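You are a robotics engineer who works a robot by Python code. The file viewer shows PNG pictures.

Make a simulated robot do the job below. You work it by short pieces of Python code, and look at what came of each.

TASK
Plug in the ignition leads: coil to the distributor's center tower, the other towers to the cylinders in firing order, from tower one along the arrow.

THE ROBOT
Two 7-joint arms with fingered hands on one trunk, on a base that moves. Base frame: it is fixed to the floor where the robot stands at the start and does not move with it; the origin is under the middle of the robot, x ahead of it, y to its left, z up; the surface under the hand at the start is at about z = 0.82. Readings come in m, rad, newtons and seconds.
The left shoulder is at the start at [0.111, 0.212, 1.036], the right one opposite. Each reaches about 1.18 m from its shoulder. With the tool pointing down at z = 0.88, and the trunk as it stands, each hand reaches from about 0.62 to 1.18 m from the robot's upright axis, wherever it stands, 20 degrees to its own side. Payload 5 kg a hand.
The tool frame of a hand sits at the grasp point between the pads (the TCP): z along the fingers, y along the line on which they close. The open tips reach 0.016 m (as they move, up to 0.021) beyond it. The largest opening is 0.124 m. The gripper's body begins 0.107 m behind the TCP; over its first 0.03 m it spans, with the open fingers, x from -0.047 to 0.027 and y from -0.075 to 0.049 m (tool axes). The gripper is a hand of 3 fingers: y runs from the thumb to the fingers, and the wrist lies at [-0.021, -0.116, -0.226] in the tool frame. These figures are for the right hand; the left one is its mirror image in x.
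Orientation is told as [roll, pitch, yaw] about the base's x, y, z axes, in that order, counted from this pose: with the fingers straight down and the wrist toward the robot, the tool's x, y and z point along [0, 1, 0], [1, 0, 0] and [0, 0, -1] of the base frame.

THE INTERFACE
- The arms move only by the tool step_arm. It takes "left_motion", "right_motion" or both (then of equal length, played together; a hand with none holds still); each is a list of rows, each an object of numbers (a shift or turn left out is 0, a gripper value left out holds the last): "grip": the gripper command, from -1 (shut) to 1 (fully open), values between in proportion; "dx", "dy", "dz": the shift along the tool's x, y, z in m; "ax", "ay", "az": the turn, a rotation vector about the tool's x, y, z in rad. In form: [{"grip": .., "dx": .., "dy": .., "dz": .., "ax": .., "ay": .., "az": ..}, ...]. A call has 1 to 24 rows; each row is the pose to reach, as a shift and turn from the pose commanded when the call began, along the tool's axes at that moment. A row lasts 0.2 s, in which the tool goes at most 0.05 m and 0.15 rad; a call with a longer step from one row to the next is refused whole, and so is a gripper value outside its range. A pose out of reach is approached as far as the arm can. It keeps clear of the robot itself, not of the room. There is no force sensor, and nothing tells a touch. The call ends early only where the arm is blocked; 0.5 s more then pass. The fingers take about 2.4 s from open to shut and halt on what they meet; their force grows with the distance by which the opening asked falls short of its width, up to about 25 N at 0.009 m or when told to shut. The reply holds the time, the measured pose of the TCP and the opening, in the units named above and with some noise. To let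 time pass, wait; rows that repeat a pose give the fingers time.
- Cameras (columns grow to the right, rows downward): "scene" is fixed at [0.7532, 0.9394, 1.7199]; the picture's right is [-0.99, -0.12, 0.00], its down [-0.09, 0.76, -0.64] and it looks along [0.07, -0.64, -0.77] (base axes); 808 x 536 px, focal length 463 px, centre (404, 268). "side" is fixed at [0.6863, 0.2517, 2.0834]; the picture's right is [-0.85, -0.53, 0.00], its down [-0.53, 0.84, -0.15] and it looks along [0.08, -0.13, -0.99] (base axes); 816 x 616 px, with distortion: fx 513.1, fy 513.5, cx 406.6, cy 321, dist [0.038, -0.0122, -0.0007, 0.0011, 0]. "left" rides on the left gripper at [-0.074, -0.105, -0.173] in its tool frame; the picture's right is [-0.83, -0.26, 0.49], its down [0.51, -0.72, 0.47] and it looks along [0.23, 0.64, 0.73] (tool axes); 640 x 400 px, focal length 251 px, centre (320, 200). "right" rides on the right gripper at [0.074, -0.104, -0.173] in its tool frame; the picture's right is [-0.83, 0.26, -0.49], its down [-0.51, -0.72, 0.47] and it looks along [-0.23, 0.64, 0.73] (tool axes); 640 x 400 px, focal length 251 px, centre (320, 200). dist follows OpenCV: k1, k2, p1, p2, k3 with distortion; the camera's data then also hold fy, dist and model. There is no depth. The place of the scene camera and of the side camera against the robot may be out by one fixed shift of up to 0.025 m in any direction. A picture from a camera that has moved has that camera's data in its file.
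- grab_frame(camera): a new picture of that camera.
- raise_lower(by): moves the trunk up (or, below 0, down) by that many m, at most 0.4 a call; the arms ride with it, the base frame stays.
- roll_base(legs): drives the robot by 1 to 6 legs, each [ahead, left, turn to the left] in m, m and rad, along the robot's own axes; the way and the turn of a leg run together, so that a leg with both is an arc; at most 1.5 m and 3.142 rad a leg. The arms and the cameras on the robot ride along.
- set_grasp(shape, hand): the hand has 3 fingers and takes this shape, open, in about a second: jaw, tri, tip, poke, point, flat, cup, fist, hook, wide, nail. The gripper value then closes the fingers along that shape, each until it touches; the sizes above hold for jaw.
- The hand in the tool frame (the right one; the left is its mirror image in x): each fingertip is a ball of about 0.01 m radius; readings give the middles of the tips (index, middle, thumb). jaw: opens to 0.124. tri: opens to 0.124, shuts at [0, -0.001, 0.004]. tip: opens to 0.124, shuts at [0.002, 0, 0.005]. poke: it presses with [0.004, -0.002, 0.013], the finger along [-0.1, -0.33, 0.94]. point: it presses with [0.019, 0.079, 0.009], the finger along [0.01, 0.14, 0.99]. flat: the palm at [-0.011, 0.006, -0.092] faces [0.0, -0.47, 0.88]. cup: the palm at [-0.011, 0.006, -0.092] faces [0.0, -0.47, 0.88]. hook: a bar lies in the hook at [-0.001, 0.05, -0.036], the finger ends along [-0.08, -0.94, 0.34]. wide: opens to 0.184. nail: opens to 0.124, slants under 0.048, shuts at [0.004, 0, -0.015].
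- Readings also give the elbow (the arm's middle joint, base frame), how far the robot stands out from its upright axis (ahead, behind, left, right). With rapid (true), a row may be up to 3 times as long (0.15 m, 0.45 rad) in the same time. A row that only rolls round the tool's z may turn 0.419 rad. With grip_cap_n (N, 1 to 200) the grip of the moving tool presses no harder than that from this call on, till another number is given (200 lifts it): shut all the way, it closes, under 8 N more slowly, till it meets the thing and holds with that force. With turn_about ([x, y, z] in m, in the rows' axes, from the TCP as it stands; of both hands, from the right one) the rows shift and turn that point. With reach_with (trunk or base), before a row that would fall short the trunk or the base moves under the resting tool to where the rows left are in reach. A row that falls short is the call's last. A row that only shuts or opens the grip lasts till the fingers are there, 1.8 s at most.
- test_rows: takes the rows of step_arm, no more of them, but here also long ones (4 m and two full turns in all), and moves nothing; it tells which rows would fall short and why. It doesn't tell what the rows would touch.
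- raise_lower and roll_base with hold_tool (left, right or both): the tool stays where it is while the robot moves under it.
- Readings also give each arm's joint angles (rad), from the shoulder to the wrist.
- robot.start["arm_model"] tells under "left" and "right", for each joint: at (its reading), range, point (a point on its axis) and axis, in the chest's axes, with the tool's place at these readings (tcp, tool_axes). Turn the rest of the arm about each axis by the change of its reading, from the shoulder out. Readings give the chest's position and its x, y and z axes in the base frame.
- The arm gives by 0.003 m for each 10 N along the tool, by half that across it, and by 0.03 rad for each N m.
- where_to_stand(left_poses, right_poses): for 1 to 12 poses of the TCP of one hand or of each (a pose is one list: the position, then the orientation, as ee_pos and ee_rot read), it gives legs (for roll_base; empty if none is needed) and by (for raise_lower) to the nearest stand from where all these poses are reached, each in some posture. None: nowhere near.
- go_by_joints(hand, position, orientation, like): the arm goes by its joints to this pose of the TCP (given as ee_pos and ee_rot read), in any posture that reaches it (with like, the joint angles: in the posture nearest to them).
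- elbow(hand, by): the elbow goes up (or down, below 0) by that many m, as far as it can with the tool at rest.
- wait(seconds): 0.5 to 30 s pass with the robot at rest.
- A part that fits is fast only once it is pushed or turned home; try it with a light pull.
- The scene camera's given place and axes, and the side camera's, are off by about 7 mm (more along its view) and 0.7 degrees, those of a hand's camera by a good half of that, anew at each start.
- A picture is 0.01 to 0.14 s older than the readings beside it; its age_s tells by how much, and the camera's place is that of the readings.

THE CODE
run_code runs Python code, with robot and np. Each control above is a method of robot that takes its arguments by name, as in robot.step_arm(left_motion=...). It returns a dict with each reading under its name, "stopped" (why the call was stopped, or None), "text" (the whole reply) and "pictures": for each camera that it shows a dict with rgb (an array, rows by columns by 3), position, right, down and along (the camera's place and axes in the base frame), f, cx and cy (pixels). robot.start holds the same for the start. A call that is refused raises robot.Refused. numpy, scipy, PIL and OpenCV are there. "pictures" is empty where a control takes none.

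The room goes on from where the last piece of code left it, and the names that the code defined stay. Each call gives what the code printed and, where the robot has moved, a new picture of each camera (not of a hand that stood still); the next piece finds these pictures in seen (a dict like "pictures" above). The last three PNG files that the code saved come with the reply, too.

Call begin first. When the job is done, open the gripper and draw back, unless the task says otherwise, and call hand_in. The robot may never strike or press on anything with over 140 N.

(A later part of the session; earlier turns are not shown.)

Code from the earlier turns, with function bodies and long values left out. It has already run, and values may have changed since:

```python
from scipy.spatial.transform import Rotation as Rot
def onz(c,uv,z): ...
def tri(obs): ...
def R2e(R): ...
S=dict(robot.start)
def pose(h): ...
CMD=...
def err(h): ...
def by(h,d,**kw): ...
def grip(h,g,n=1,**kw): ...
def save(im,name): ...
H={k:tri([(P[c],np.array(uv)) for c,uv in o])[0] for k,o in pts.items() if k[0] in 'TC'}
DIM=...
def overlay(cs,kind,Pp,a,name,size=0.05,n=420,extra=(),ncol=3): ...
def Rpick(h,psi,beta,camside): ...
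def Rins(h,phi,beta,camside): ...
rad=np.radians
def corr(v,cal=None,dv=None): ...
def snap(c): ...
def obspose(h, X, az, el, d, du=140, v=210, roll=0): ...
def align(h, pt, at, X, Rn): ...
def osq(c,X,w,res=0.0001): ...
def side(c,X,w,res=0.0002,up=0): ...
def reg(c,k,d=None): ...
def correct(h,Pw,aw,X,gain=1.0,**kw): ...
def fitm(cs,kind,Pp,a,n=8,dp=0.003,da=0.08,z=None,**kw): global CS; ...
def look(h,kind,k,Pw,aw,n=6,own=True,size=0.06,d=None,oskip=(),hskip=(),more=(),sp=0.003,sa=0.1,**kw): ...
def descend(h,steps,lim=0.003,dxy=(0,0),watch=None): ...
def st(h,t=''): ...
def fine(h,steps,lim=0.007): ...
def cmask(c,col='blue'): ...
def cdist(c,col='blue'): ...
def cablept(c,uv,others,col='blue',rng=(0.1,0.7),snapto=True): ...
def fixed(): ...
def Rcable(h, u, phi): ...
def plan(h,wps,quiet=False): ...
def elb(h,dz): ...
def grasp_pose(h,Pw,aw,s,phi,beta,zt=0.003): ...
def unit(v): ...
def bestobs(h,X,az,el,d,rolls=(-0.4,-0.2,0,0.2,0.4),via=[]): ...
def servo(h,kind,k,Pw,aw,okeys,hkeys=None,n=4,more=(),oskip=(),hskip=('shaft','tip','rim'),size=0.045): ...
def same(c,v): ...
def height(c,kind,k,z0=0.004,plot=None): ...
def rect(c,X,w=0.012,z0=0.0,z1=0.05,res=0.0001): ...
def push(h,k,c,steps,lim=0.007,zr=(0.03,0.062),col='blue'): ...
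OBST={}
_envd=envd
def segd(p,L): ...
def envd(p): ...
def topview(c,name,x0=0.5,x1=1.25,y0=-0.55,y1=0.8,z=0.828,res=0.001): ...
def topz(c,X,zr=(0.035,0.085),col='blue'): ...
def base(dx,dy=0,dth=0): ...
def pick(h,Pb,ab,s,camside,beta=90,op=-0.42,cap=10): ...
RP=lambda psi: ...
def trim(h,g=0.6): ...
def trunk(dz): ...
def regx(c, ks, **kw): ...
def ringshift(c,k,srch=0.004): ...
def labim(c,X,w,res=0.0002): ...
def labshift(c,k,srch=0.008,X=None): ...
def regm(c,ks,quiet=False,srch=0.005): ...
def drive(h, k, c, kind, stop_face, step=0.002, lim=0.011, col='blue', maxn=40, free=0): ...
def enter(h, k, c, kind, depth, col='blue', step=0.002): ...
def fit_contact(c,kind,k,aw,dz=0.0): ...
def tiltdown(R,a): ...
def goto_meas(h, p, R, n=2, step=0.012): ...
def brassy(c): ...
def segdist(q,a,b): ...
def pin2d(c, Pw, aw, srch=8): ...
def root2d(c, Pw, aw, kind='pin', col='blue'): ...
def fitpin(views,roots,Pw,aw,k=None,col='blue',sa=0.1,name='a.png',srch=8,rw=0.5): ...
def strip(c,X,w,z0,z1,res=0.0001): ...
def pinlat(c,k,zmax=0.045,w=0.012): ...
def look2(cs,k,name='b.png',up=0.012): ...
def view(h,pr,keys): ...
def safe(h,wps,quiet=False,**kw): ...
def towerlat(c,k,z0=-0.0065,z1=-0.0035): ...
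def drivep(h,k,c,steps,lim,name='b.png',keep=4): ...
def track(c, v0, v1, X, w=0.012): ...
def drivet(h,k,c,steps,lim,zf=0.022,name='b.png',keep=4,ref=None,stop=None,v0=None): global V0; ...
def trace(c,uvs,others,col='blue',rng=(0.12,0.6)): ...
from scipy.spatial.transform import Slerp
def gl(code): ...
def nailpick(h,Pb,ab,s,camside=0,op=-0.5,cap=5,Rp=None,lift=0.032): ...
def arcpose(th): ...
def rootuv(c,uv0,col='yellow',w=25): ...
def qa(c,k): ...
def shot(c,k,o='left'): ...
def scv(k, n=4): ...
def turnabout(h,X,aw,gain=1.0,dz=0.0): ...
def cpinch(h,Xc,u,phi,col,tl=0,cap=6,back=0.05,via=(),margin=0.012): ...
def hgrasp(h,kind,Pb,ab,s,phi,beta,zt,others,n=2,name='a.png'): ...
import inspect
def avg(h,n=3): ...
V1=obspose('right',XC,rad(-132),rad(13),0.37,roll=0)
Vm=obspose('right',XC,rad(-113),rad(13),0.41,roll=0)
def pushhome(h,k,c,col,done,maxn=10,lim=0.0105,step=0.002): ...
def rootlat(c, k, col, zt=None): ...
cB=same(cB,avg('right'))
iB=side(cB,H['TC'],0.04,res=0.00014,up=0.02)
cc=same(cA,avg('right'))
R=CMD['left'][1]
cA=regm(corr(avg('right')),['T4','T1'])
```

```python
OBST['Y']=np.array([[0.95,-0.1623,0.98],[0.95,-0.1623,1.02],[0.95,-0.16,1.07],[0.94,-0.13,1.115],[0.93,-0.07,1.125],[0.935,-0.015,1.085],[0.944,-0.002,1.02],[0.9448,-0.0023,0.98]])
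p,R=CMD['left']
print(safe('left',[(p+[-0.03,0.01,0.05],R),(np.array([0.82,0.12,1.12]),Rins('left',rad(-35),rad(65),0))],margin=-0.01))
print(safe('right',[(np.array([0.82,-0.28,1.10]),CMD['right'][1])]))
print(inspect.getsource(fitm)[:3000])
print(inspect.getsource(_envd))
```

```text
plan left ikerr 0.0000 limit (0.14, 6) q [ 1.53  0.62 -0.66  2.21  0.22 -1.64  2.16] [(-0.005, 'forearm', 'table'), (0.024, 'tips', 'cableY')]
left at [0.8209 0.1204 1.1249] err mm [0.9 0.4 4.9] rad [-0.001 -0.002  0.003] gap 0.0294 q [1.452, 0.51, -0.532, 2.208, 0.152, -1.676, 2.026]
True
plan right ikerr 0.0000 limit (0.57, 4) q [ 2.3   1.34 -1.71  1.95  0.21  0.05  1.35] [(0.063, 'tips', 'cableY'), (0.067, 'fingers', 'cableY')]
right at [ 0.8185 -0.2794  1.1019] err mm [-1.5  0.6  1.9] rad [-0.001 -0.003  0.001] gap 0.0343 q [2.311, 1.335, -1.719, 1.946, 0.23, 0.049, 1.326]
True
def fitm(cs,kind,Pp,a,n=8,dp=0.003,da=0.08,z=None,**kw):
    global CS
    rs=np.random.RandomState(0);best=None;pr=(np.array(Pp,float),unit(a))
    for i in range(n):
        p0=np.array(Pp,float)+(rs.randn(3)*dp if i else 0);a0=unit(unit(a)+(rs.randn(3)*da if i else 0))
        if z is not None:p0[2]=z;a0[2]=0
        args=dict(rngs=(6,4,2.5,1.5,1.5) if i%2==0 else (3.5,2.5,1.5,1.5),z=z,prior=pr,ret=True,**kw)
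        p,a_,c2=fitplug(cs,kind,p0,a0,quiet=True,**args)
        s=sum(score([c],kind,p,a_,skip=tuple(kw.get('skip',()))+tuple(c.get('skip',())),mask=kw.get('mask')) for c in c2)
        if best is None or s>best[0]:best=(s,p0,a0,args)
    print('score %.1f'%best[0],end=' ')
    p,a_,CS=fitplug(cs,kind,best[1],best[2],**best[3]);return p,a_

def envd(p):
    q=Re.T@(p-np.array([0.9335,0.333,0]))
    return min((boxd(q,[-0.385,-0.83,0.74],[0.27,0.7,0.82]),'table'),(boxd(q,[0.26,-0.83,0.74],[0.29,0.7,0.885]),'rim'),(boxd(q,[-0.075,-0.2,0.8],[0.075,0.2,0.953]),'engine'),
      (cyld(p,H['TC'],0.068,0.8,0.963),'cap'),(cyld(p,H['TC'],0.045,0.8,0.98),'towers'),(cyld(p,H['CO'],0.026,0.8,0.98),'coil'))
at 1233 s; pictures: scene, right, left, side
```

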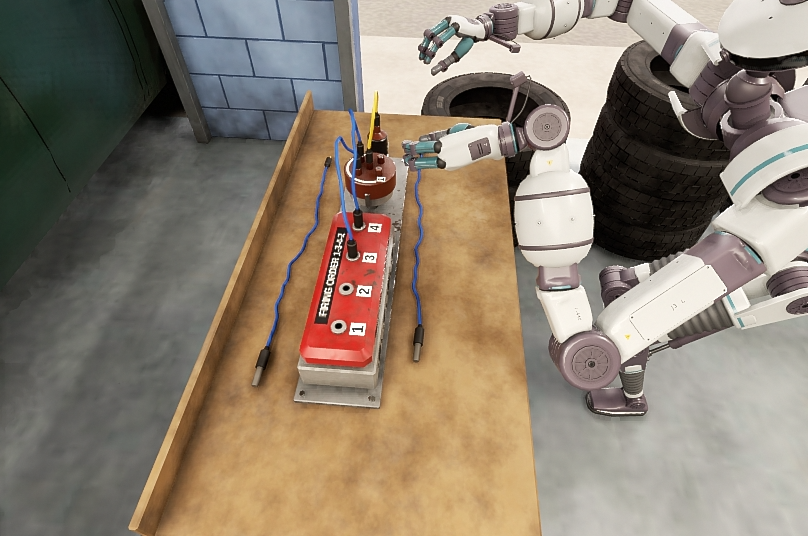

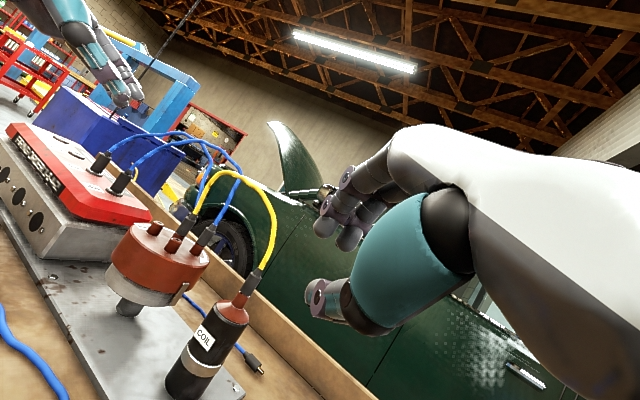

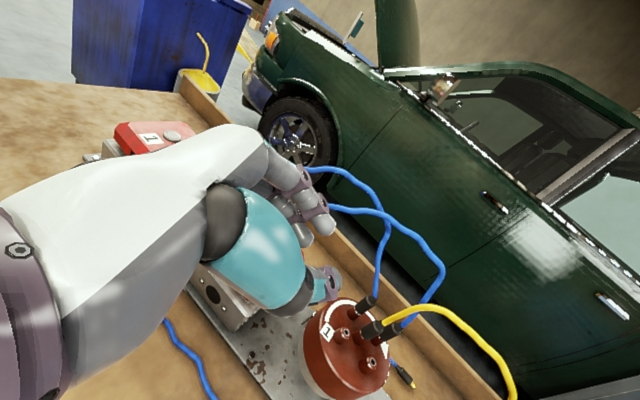

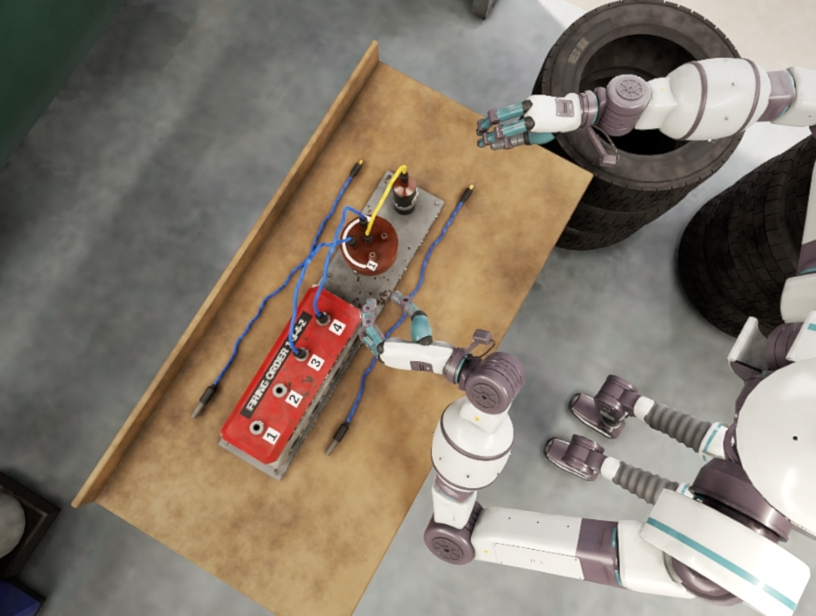

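```python
print(DIM)
fx=fixed()
Pb=tri(fx,[(417,345),(336,441)]) if False else None
Pb=onz(fx[1],np.array([336,441.]),0.8297);print(Pb, onz(fx[0],np.array([417,346.]),0.8297))
Pb,ab=fitm(fx,'boot',Pb,np.array([0,1.,0]),z=0.8297)
overlay(CS,'boot',Pb,ab,'a.png',0.07)
Rp=Rpick('left',np.arctan2(ab[1],ab[0]),rad(90),0);print(R2e(Rp))
Cc=Pb-ab*0.022
Rm=Slerp([0,1],Rot.from_matrix([CMD['left'][1],Rp]))(0.5).as_matrix()
print(safe('left',[(np.array([0.78,0.30,1.08]),Rm),(Cc+[0,0,0.17],Rp),(Cc+[0,0,0.075],Rp)]))
```

```text
{'pin': {'rs': 0.003, 'ls': 0.015, 'rb': 0.009, 'lb': 0.03, 'lt': 0.01, 'rt0': 0.0062, 'rt1': 0.004}, 'boot': {'rs': 0.006, 'ls': 0.0403, 'rb': 0.0102, 'lb': 0.04, 'lt': 0.01, 'rt0': 0.0065, 'rt1': 0.004}}
[0.7777 0.4192 0.8297] [0.7789 0.4225 0.8297]
score 69.0 boot P [0.7786 0.4168 0.8296] a [-0.0045  1.     -0.0007] sd mm [0.3 0.7 0.4] [0.01  0.01  0.019] off []
[0.     0.     0.0045]
plan left ikerr 0.0000 limit (0.31, 4) q [ 1.35  1.07 -0.54  1.91  0.95 -1.4   0.57] [(0.012, 'fingers', 'engine'), (0.016, 'knuckle', 'engine')]
left at [0.7781 0.3963 0.9064] err mm [-0.6  1.5  1.8] rad [ 0.002  0.003 -0.003] gap 0.0294 q [1.358, 1.075, -0.55, 1.908, 0.963, -1.398, 0.565]
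True
at 1239 s; pictures: scene, left, side, a.png
```

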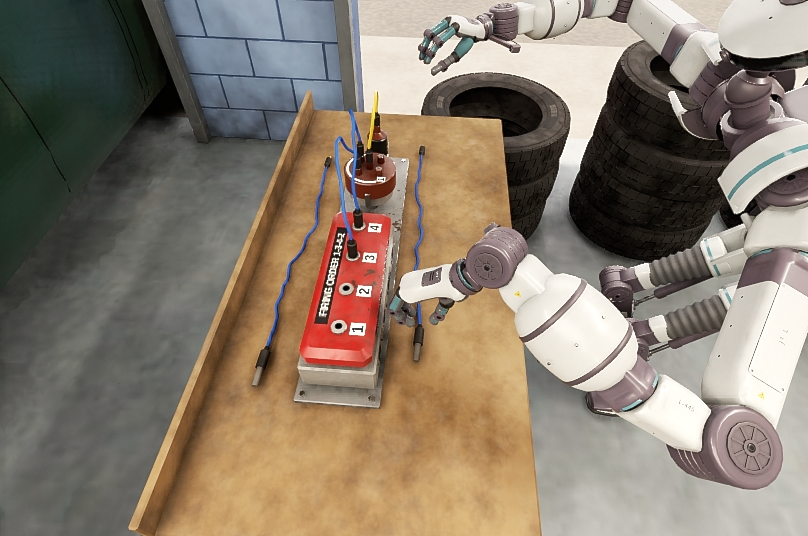

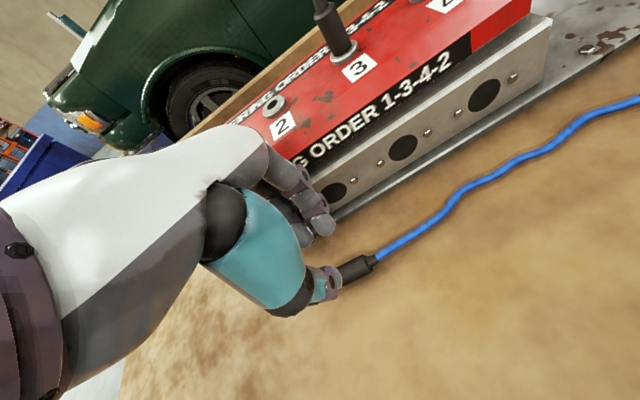

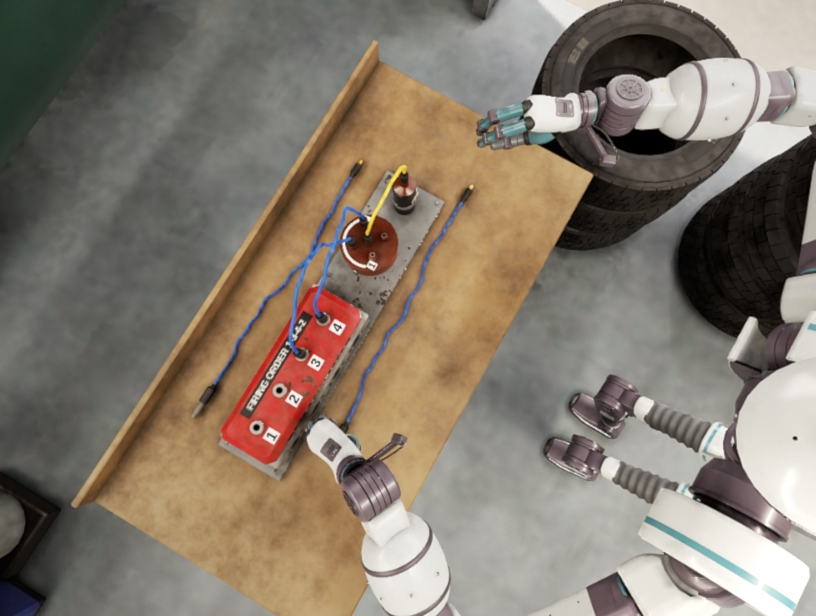

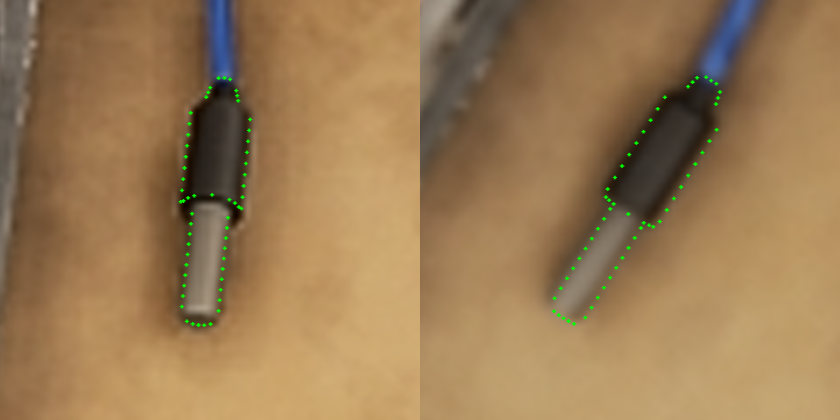

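```python
cl=corr(avg('left'))
P2,a2=fitm([cl]+[dict(f_,free=0.002) for f_ in fx],'boot',Pb,ab,z=0.8297,n=4,dp=0.001,da=0.02)
overlay(CS,'boot',P2,a2,'a.png',0.07)
print(P2-Pb)
if np.linalg.norm(P2-Pb)<0.004:
    ok=pick('left',P2,a2,0.022,0,beta=90,op=-0.42,cap=10);print(ok)
    cl=corr(avg('left'));pp,RR=pose('left')
    overlay([cl]+fixed(),'boot',P2+[0,0,0.021],a2,'b.png',0.07,extra=[pp+RR@np.array(t) for t in S['left_fingertips']])
```

```text
score 104.5 boot P [0.7784 0.4183 0.8297] a [ 0.0031  1.     -0.003 ] sd mm [0.3 0.4 0.4] [0.008 0.01  0.015] off [[0.1, -0.1, 0.1], [-1.4, 1.7, 0.2]]
[-0.0003  0.0015  0.0001]
left gap 0.0381 [[-0.0124, 0.0275, 0.0046], [0.0112, 0.027, 0.0033], [0.0004, -0.0286, 0.0031]] None
plan left ikerr 0.0000 limit (0.61, 4) q [ 1.29  1.08 -0.56  1.9   0.92 -1.32  0.57] [(0.005, 'knuckle', 'engine'), (0.012, 'fingers', 'engine')]
left at [0.777  0.3993 0.8635] err mm [-1.3  3.   1.5] rad [-0.    -0.001 -0.001] gap 0.0381 q [1.293, 1.087, -0.572, 1.901, 0.93, -1.314, 0.572]
  z [0.7764 0.3961 0.8403] [-2.7  1.6  1.3]
  z [0.7787 0.3949 0.8374] [-0.4  0.4  0.9]
  z [0.7789 0.3958 0.8362] [-0.2  1.3  1.7]
  z [0.778  0.3951 0.837 ] [-1.1  0.6  4.5]
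  z [0.7788 0.3957 0.8372] [-0.3  1.2  6.2]
left gap 0.0127 [[-0.0137, 0.017, 0.0054], [0.012, 0.0141, 0.006], [0.0002, -0.023, 0.0036]] None
lifted, gap 0.0133 [[-0.0128, 0.0154, 0.0057], [0.0124, 0.0152, 0.0049], [0.0002, -0.0212, 0.003]]
True
at 1251 s; pictures: scene, left, side, a.png, b.png
```

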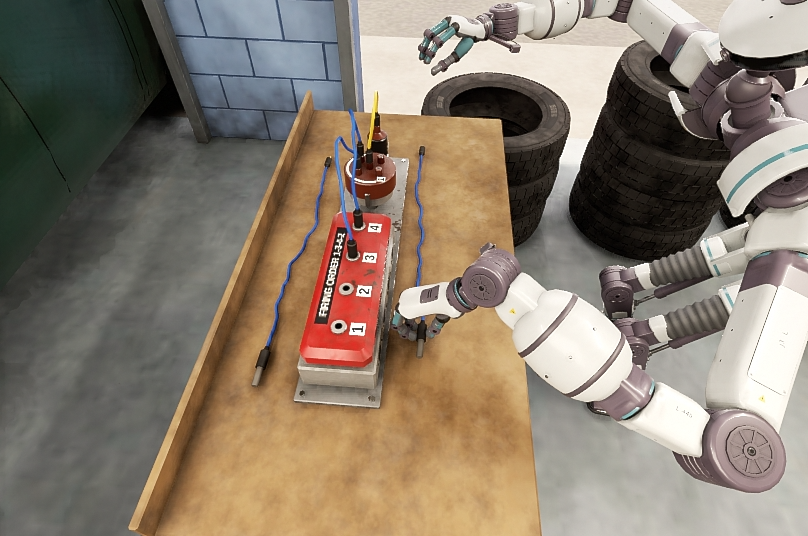

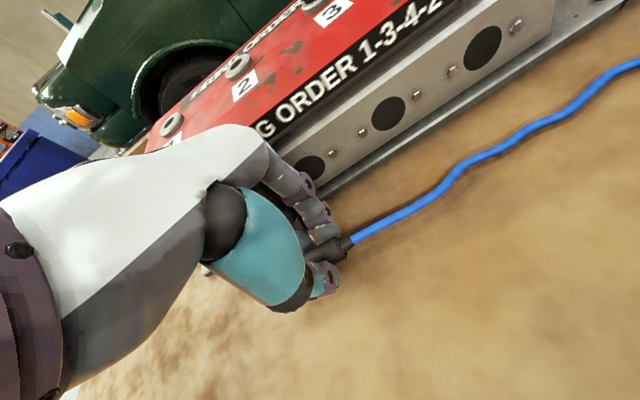

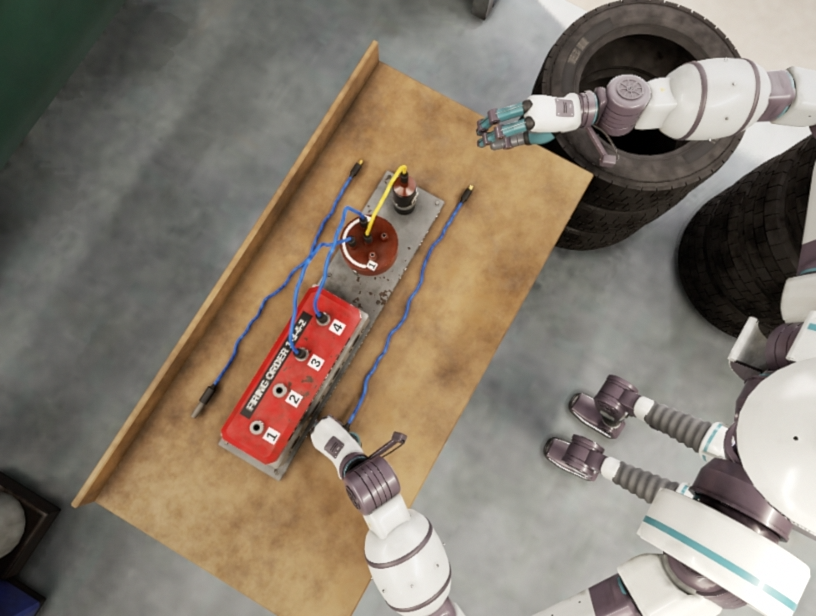

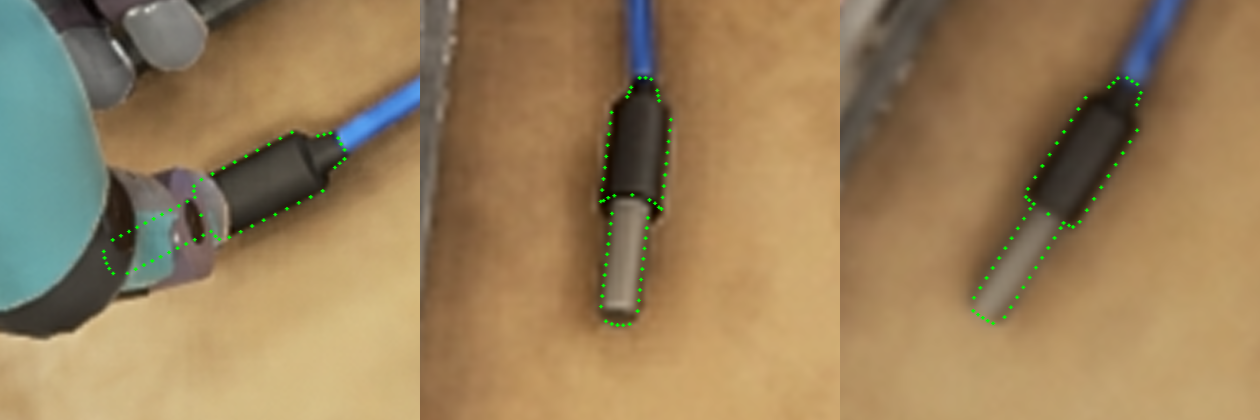

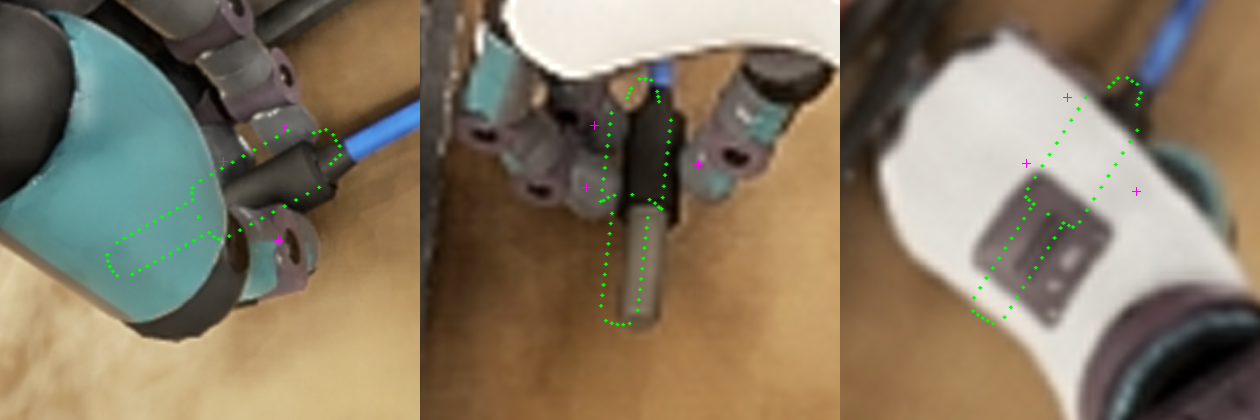

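```python
fx=fixed();pp,RR=pose('left')
P3,a3=fitm([cl,dict(fx[0],free=0.002)],'boot',P2+[-0.004,0,0.018],a2,n=4,dp=0.002,da=0.03,sp=0.003,sa=0.05)
pt=RR.T@(P3-pp);at=RR.T@a3;print(pt,at)
overlay(CS,'boot',P3,a3,'a.png',0.06)
R0_=CMD['left'][1]
Rf=Rins('left',rad(-60),rad(85),0);sl_=Slerp([0,1],Rot.from_matrix([R0_,Rf]))
wp=[(np.array([0.772,0.39,0.92]),sl_(0.05).as_matrix()),(np.array([0.775,0.385,0.99]),sl_(0.3).as_matrix()),(np.array([0.79,0.385,1.04]),sl_(0.6).as_matrix())]
print(safe('left',wp,step=0.015,astep=0.06,margin=0.004))
```

```text
score 53.6 boot P [0.7739 0.417  0.8466] a [-0.0188  0.9997 -0.0135] sd mm [0.9 0.6 1.5] [0.01  0.01  0.028] off [[1.6, -0.7, 0.6]]
[ 0.0193 -0.0048  0.0074] [ 0.9996 -0.0229  0.0155]
plan left ikerr 0.0000 limit (0.58, 4) q [ 1.02  1.12 -0.08  1.91  1.35 -0.94  0.97] [(0.007, 'knuckle', 'engine'), (0.014, 'fingers', 'engine')]
left at [0.7888 0.3857 1.0411] err mm [-1.2  0.7  1.1] rad [ 0.    -0.003 -0.   ] gap 0.0128 q [1.025, 1.155, -0.108, 1.908, 1.367, -0.901, 0.979]
True
at 1257 s; pictures: scene, left, side, a.png
```

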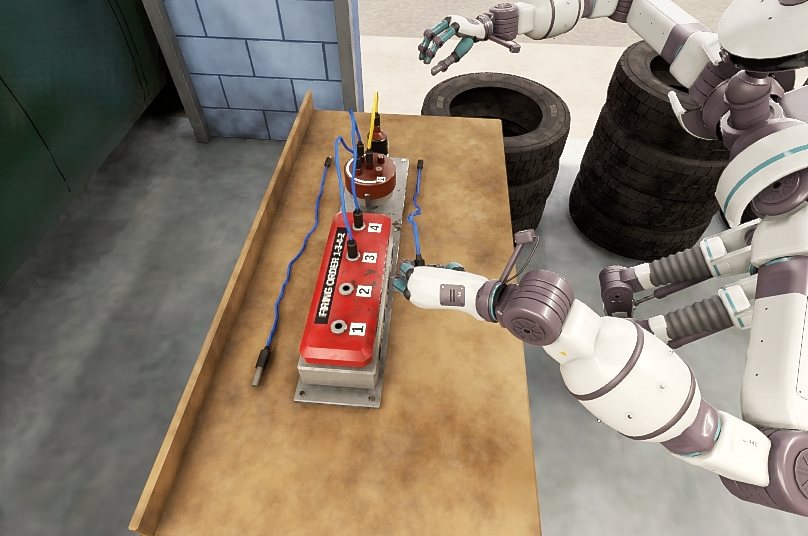

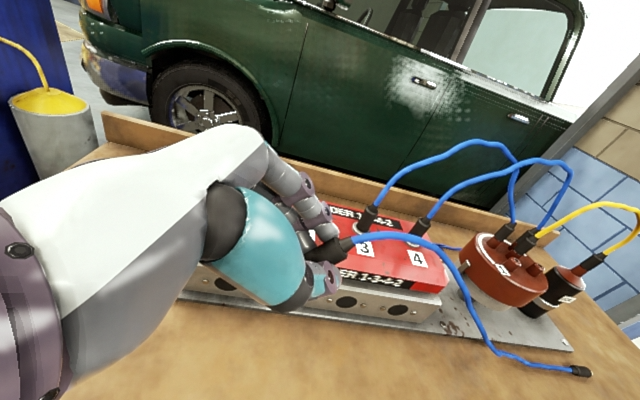

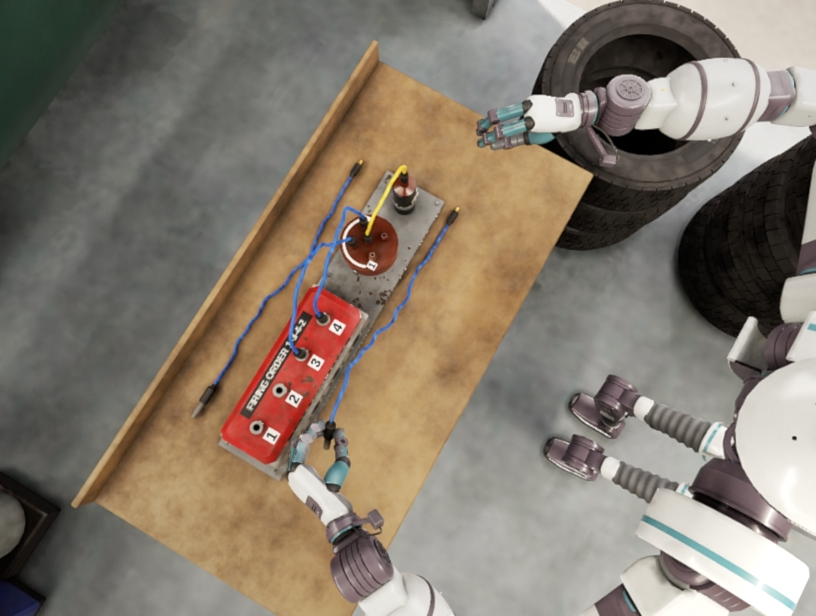

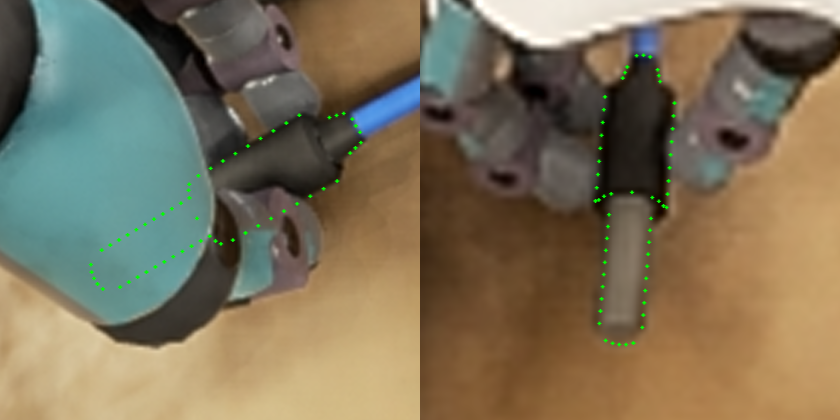

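```python
grip('left',-1,2,grip_cap_n=16)
p1,R1=align('left',pt,at,H['C2']+[0,0,0.058],Rins('left',rad(-55),rad(85),0));print(p1,R2e(R1))
Rm=Slerp([0,1],Rot.from_matrix([CMD['left'][1],R1]))(0.7).as_matrix()
print(safe('left',[(np.array([0.85,0.385,1.06]),Rm),(p1,R1)],step=0.015,astep=0.06,margin=0.008))
print(S['left_elbow'])
```

```text
left gap 0.0132 [[-0.0121, 0.0142, 0.0057], [0.0123, 0.0137, 0.0041], [-0.0012, -0.0204, 0.0049]] None
[0.9315 0.3861 1.032 ] [-1.5553 -0.0229  0.6117]
plan left ikerr 0.0000 limit (0.64, 4) q [ 1.06  0.74 -0.08  1.65  1.19 -0.5   1.19] [(0.035, 'forearm', 'table'), (0.04, 'palm', 'engine')]
left at [0.9315 0.3871 1.0328] err mm [0.  1.  0.8] rad [ 0.003  0.    -0.001] gap 0.0131 q [1.065, 0.742, -0.087, 1.646, 1.187, -0.501, 1.196]
True
[0.2996, 0.5299, 0.8362]
at 1262 s; pictures: scene, left, side
```

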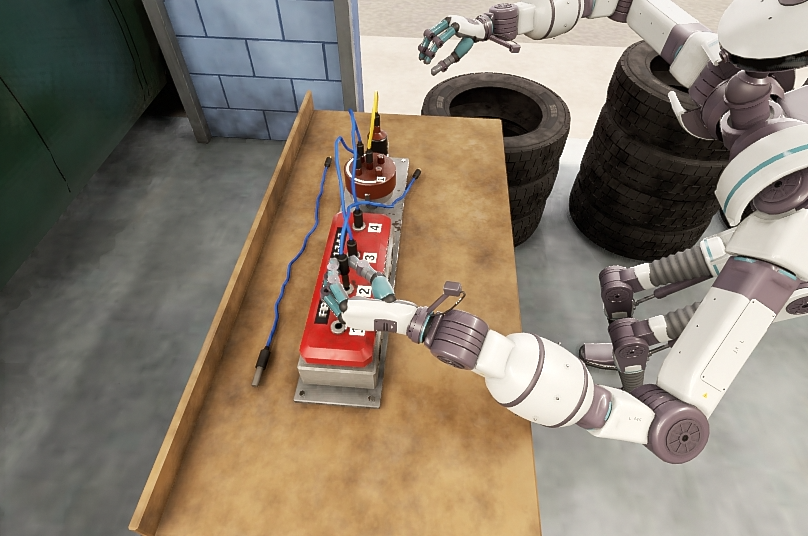

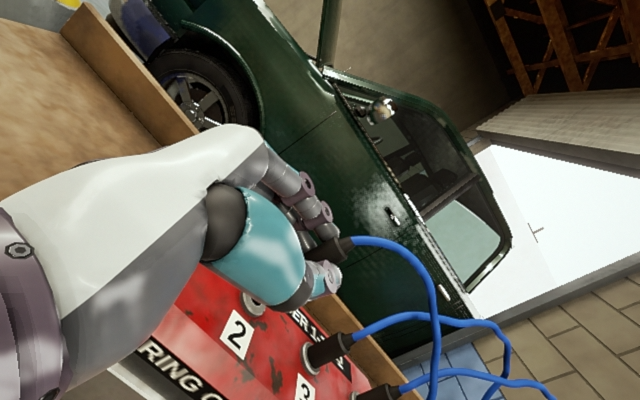

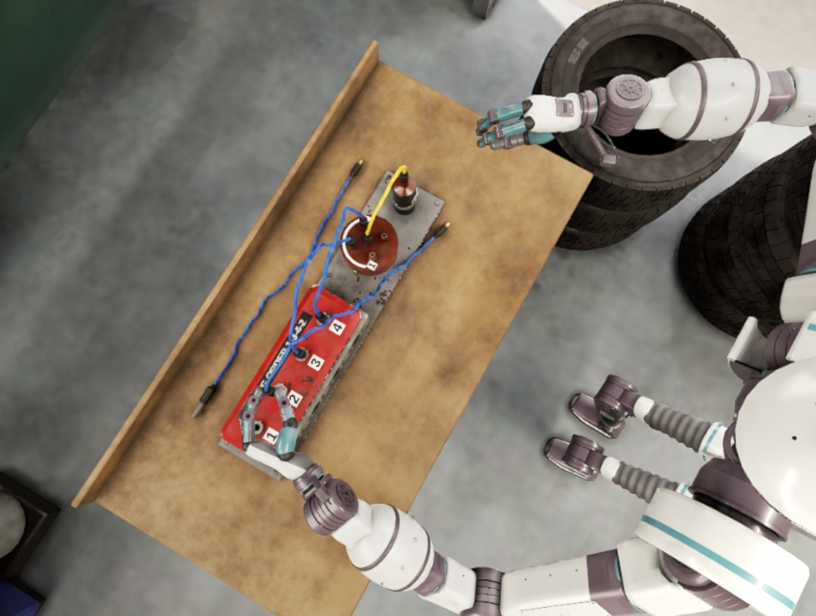

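```python
fx=fixed();cl=corr(avg('left'))
LB=trace(fx[1],[(272,378),(281,358),(297,341),(322,325),(347,312),(372,296),(390,273),(412,257),(430,241)],[fx[0]],rng=(0.85,1.35))
OBST['B']=LB
X2=H['C2']+[0,0,0.015]
via=[(np.array([0.70,-0.10,1.14]),CMD['right'][1])]
for az,el,d in((-178,14,0.33),(-160,14,0.33),(-145,14,0.35),(-135,14,0.38)):
    bestobs('right',X2,az,el,d,rolls=(-0.3,0,0.3),via=via)
```

```text
(272, 378) [0.9278 0.351  1.0972] -4.8
(281, 358) [0.9371 0.3122 1.0594] -5.9
(297, 341) [0.9507 0.2724 1.015 ] -5.9
(322, 325) [0.9122 0.2128 1.0396] -3.7
(347, 312) [0.8937 0.1604 0.9861] -3.7
(372, 296) [0.8802 0.0931 0.9229] -3.7
(390, 273) [0.8791 0.0121 0.8668] -2.5
(412, 257) [ 0.8595 -0.0547  0.846 ] -2.9
(430, 241) [ 0.847  -0.1126  0.8351] -1.6
-178 -0.3 [0.806 0.275 1.058] [-0.53 -0.87  0.34] plan right ikerr 0.0000 limit (0.13, 4) q [ 2.22 -0.06 -1.7   1.67  0.06 -1.79  1.38] [(0.099, 'tips', 'cableB'), (0.106, 'fingers', 'cableB')]
-178 0 [0.799 0.263 1.027] [-0.07 -0.9  -0.09] plan right ikerr 0.0000 limit (0.12, 4) q [ 2.1  -0.03 -1.63  1.69 -0.03 -1.87  1.59] [(0.08, 'tips', 'engine'), (0.101, 'fingers', 'cableB')]
-178 0.3 [0.791 0.261 0.995] [ 0.35 -0.81 -0.48] plan right ikerr 0.0000 limit (0.08, 6) q [ 1.97 -0.03 -1.57  1.69 -0.11 -1.93  1.81] [(0.065, 'tips', 'engine'), (0.092, 'fingers', 'engine')]
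-160 -0.3 [0.844 0.241 1.058] [-0.53 -0.87  0.66] plan right ikerr 0.0000 limit (0.14, 4) q [ 2.2   0.18 -1.69  1.8  -0.03 -1.38  1.36] [(0.054, 'tips', 'cableB'), (0.08, 'fingers', 'cableB')]
-160 0 [0.841 0.228 1.027] [-0.07 -0.9   0.22] plan right ikerr 0.0000 limit (0.14, 4) q [ 2.09  0.2  -1.62  1.82 -0.06 -1.45  1.57] [(0.05, 'tips', 'cableB'), (0.054, 'fingers', 'cableB')]
-160 0.3 [0.834 0.223 0.995] [ 0.35 -0.81 -0.17] plan right ikerr 0.0000 limit (0.14, 4) q [ 1.98  0.21 -1.56  1.82 -0.09 -1.5   1.78] [(0.034, 'tips', 'engine'), (0.043, 'fingers', 'cableB')]
-145 -0.3 [0.867 0.212 1.062] [-0.53 -0.87  0.92] plan right ikerr 0.0000 limit (0.14, 4) q [ 2.18  0.36 -1.66  1.83 -0.08 -0.97  1.35] [(0.029, 'tips', 'cableB'), (0.062, 'fingers', 'cableB')]
-145 0 [0.867 0.198 1.032] [-0.07 -0.9   0.49] plan right ikerr 0.0000 limit (0.14, 4) q [ 2.08  0.38 -1.6   1.84 -0.08 -1.03  1.55] [(0.018, 'tips', 'cableB'), (0.036, 'fingers', 'cableB')]
-145 0.3 [0.861 0.192 0.999] [ 0.35 -0.81  0.09] plan right ikerr 0.0000 limit (0.14, 4) q [ 1.99  0.39 -1.54  1.85 -0.06 -1.09  1.75] [(0.019, 'fingers', 'cableB'), (0.019, 'tips', 'cableB')]
-135 -0.3 [0.876 0.183 1.07 ] [-0.53 -0.87  1.09] plan right ikerr 0.0000 limit (0.14, 4) q [ 2.17  0.48 -1.63  1.82 -0.11 -0.67  1.35] [(0.033, 'tips', 'cableB'), (0.065, 'fingers', 'cableB')]
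-135 0 [0.879 0.169 1.039] [-0.07 -0.9   0.66] plan right ikerr 0.0000 limit (0.14, 4) q [ 2.08  0.49 -1.57  1.82 -0.06 -0.73  1.53] [(0.018, 'tips', 'cableB'), (0.038, 'fingers', 'cableD')]
-135 0.3 [0.874 0.162 1.007] [ 0.35 -0.81  0.27] plan right ikerr 0.0000 limit (0.14, 4) q [ 2.    0.5  -1.52  1.83 -0.02 -0.78  1.71] [(0.004, 'tips', 'cableB'), (0.029, 'fingers', 'cableB')]
at 1262 s; pictures: none, as the robot has not moved
```

```python
LB[1]=[0.925,0.312,1.118];LB[2]=[0.925,0.267,1.10];OBST['B']=LB
W1=obspose('right',X2,rad(-178),rad(14),0.33,roll=-0.25);W2=obspose('right',X2,rad(-143),rad(14),0.36,roll=-0.35)
print(safe('right',via+[(W2[0]+[-0.08,-0.05,0.03],W2[1]),W2]))
robot.wait(seconds=0.5);cB=regm(corr(avg('right')),['C2','C1','L2','L1'])
print(safe('right',[W1]))
robot.wait(seconds=0.5);cA=regm(corr(avg('right')),['C2','C1','L2','L1','L3'])
pp,RR=pose('left');Pw=pp+RR@pt;aw=RR@at
P3,a3=fitm([cA,cB],'boot',Pw,aw,n=4,dp=0.002,da=0.03,sp=0.004,sa=0.08)
print('tip-hole',np.round((P3+a3*0.0403-H['C2'])*1000,1),RR.T@(P3-pp),RR.T@a3)
overlay(CS,'boot',P3,a3,'a.png',0.065,n=560,extra=[H['C2']])
```

```text
plan right ikerr 0.0000 limit (0.14, 4) q [ 2.2   0.39 -1.67  1.84 -0.09 -0.91  1.32] [(0.034, 'tips', 'cableB'), (0.054, 'fingers', 'cableB')]
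right at [0.8657 0.2069 1.0723] err mm [ 1.8 -0.   2.7] rad [-0.001 -0.001  0.004] gap 0.0343 q [2.173, 0.389, -1.637, 1.836, -0.087, -0.895, 1.288]
True
regm right [ 0.3  2.2 -0.2 -4.5 -1.7  0.9] res px [ 0.1 -0.3  0.1  0.1 -0.  -0.1 -0.1  0.3]
plan right ikerr 0.0000 limit (0.21, 6) q [ 2.1  -0.04 -1.6   1.67 -0.07 -1.8   1.3 ] [(0.041, 'tips', 'cableB'), (0.057, 'fingers', 'cableB')]
right at [0.8064 0.271  1.0551] err mm [ 1.3 -1.4  2.3] rad [ 0.    -0.001 -0.   ] gap 0.0343 q [2.112, -0.042, -1.602, 1.667, -0.059, -1.798, 1.307]
True
regm right [-0.4  0.5 -0.2 -5.7 -1.1  2. ] res px [-0.1 -0.2  0.2  0.  -0.  -0.  -0.2  0.2  0.1  0. ]
score 56.6 boot P [0.9301 0.3812 1.0114] a [-0.0307  0.0352 -0.9989] sd mm [0.5 0.2 0.2] [0.014 0.006 0.01 ] off []
tip-hole [-3.1  4.8 16.6] [ 0.0202 -0.0048  0.0051] [ 0.9992 -0.028  -0.0287]
at 1272 s; pictures: scene, right, side, a.png
```

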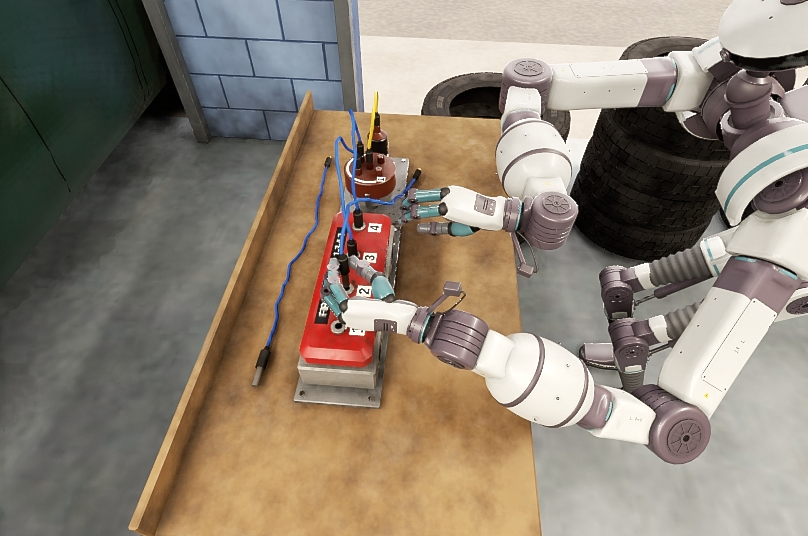

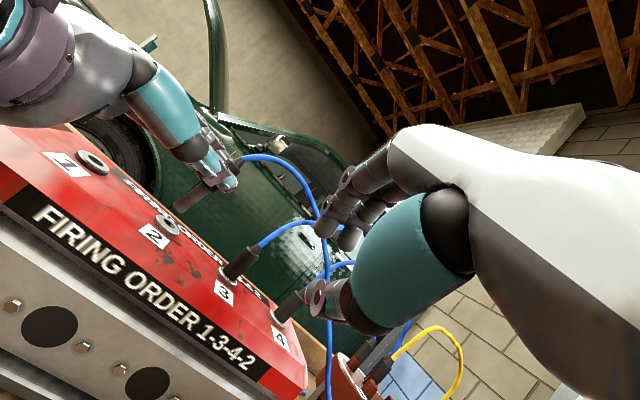

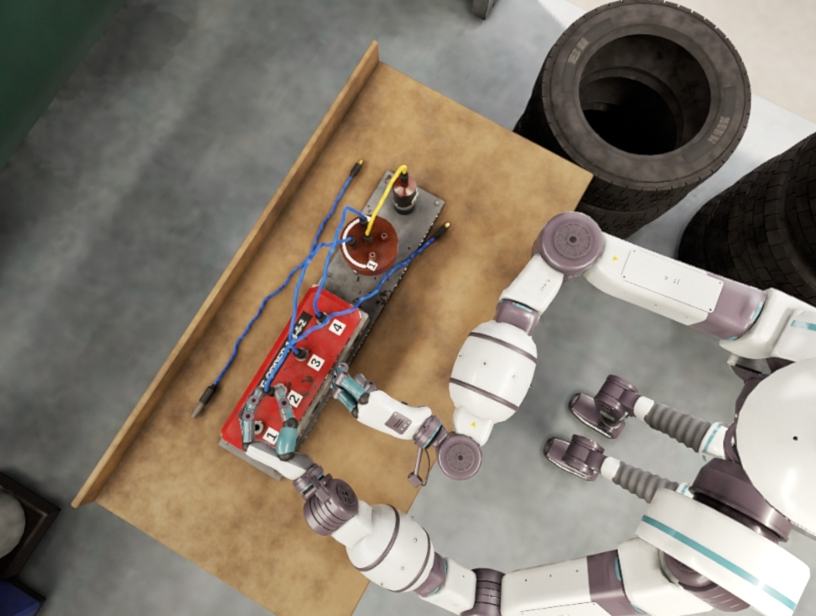

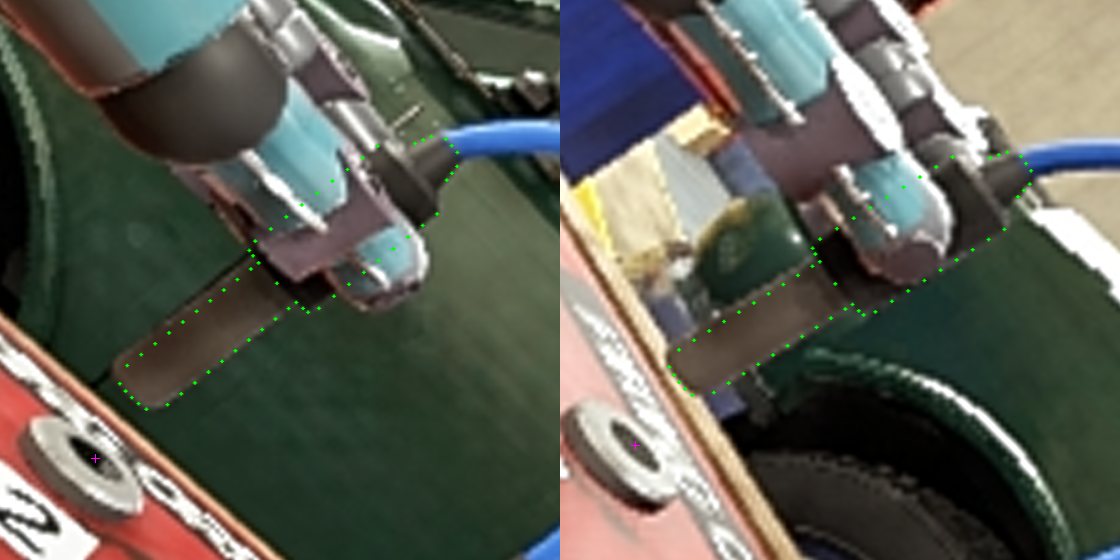

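```python
Pw,aw=correct('left',P3+[0,0.0004,0],a3,H['C2']+[0,0,0.052],gain=1.0,quiet=True)
by('left',[0,0,-0.007],step=0.004);Pw=Pw-[0,0,0.007]
robot.wait(seconds=0.5);cA=same(cA,avg('right'))
print(safe('right',[W2]))
robot.wait(seconds=0.5);cB=regm(corr(avg('right')),['C2','C1','L2','L1'])
P3,a3=fitm([cA,cB],'boot',Pw,aw,n=4,dp=0.001,da=0.02,sp=0.004,sa=0.08)
print('tip-hole',np.round((P3+a3*0.0403-H['C2'])*1000,1))
save(np.hstack([side(c,H['C2'],0.04,res=0.00013,up=0.025) for c in(cA,cB)]),'b.png')
```

```text
left at [0.9316 0.3836 1.0205] err mm [-1.1  0.6  0.5] rad [-0.001 -0.    -0.001] gap 0.0125 q [1.042, 0.724, -0.089, 1.628, 1.25, -0.436, 1.14]
plan right ikerr 0.0000 limit (0.59, 2) q [ 2.18  0.39 -1.64  1.84 -0.09 -0.9   1.3 ] [(0.034, 'tips', 'cableB'), (0.054, 'fingers', 'cableB')]
right at [0.865  0.2046 1.0699] err mm [ 1.1 -2.3  0.3] rad [-0.003 -0.     0.001] gap 0.0343 q [2.173, 0.393, -1.639, 1.841, -0.087, -0.899, 1.292]
True
regm right [-0.1  0.7 -0.1 -4.3 -1.6  2.7] res px [ 0.2 -0.2 -0.1 -0.1 -0.  -0.  -0.1  0.3]
score 57.6 boot P [0.932  0.3788 1.0008] a [ 0.0026  0.0141 -0.9999] sd mm [0.5 0.2 0.2] [0.014 0.007 0.01 ] off []
tip-hole [0.1 1.6 6. ]
at 1278 s; pictures: scene, right, left, side, b.png
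```

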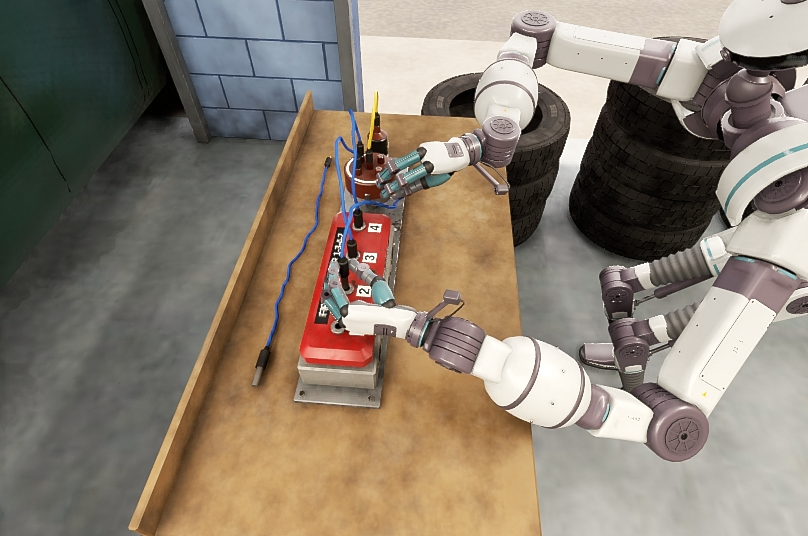

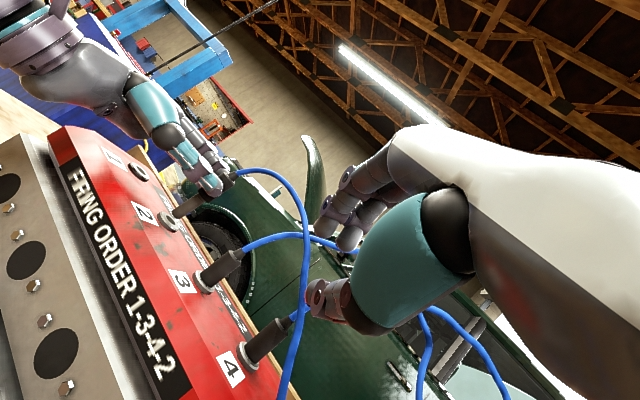

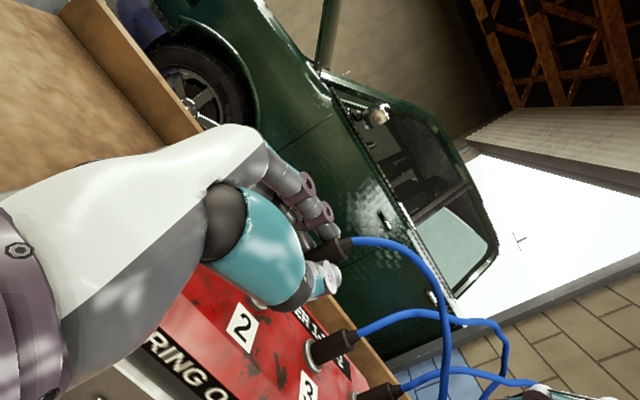

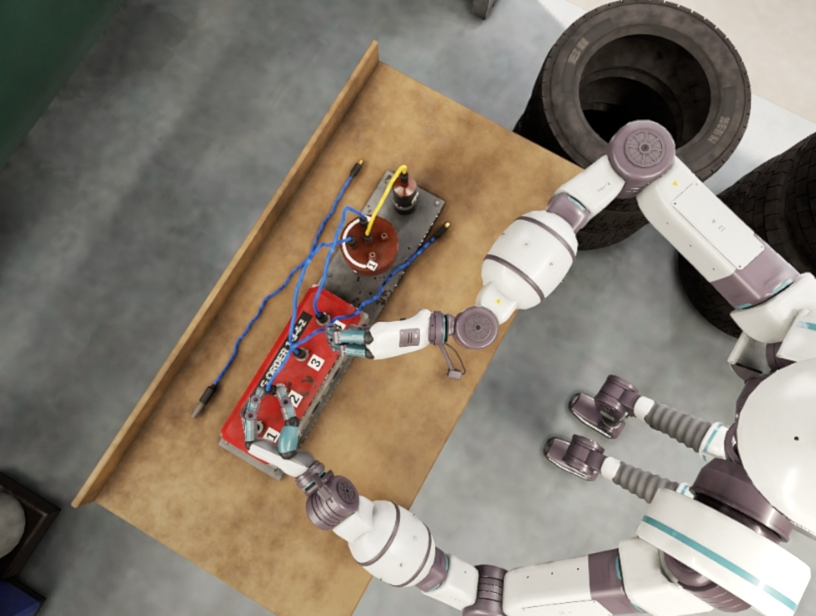

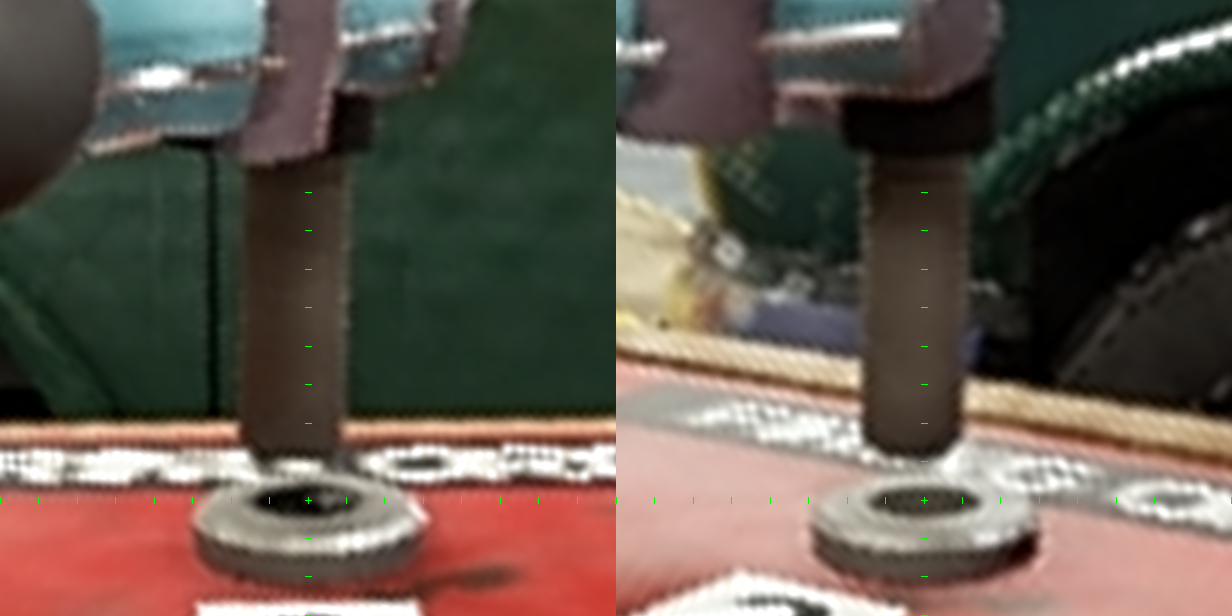

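```python
aw=unit([0.006,0.02,-1]);Pw=H['C2']+np.array([0.0005,0.0023,0.0062])-aw*0.0403
Pw,aw=correct('left',Pw,aw,H['C2']+[0,0,0.051],gain=1.0,quiet=True)
by('left',[0,0,-0.007],step=0.004);Pw=Pw-[0,0,0.007]
robot.wait(seconds=0.5);cB=same(cB,avg('right'))
print(safe('right',[W1]))
robot.wait(seconds=0.5);cA=regm(corr(avg('right')),['C2','C1','L2','L1','L3'])
P3,a3=fitm([cA,cB],'boot',Pw,aw,n=4,dp=0.001,da=0.02,sp=0.004,sa=0.08)
print('tip-hole',np.round((P3+a3*0.0403-H['C2'])*1000,1))
save(np.hstack([side(c,H['C2'],0.04,res=0.00013,up=0.025) for c in(cA,cB)]),'b.png')
```

```text
left at [0.9317 0.3823 1.0191] err mm [-0.8  0.4  1.7] rad [-0.002  0.002 -0.002] gap 0.0129 q [1.033, 0.716, -0.086, 1.632, 1.243, -0.435, 1.155]
plan right ikerr 0.0000 limit (0.2, 6) q [ 2.1  -0.05 -1.6   1.67 -0.07 -1.8   1.31] [(0.041, 'tips', 'cableB'), (0.057, 'fingers', 'cableB')]
right at [0.805  0.2709 1.0549] err mm [-0.1 -1.5  2.1] rad [ 0.    -0.001 -0.002] gap 0.0343 q [2.103, -0.042, -1.599, 1.672, -0.068, -1.805, 1.302]
True
regm right [-0.2  0.8 -0.2 -6.  -2.7  1.7] res px [ 0.3 -0.1  0.3  0.2  0.1  0.  -0.5  0.  -0.1 -0.1]
score 57.2 boot P [0.9306 0.3762 0.998 ] a [-0.0248 -0.0141 -0.9996] sd mm [0.5 0.2 0.2] [0.015 0.006 0.01 ] off []
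tip-hole [-2.3 -2.2  3.2]
at 1284 s; pictures: scene, right, left, side, b.png
```

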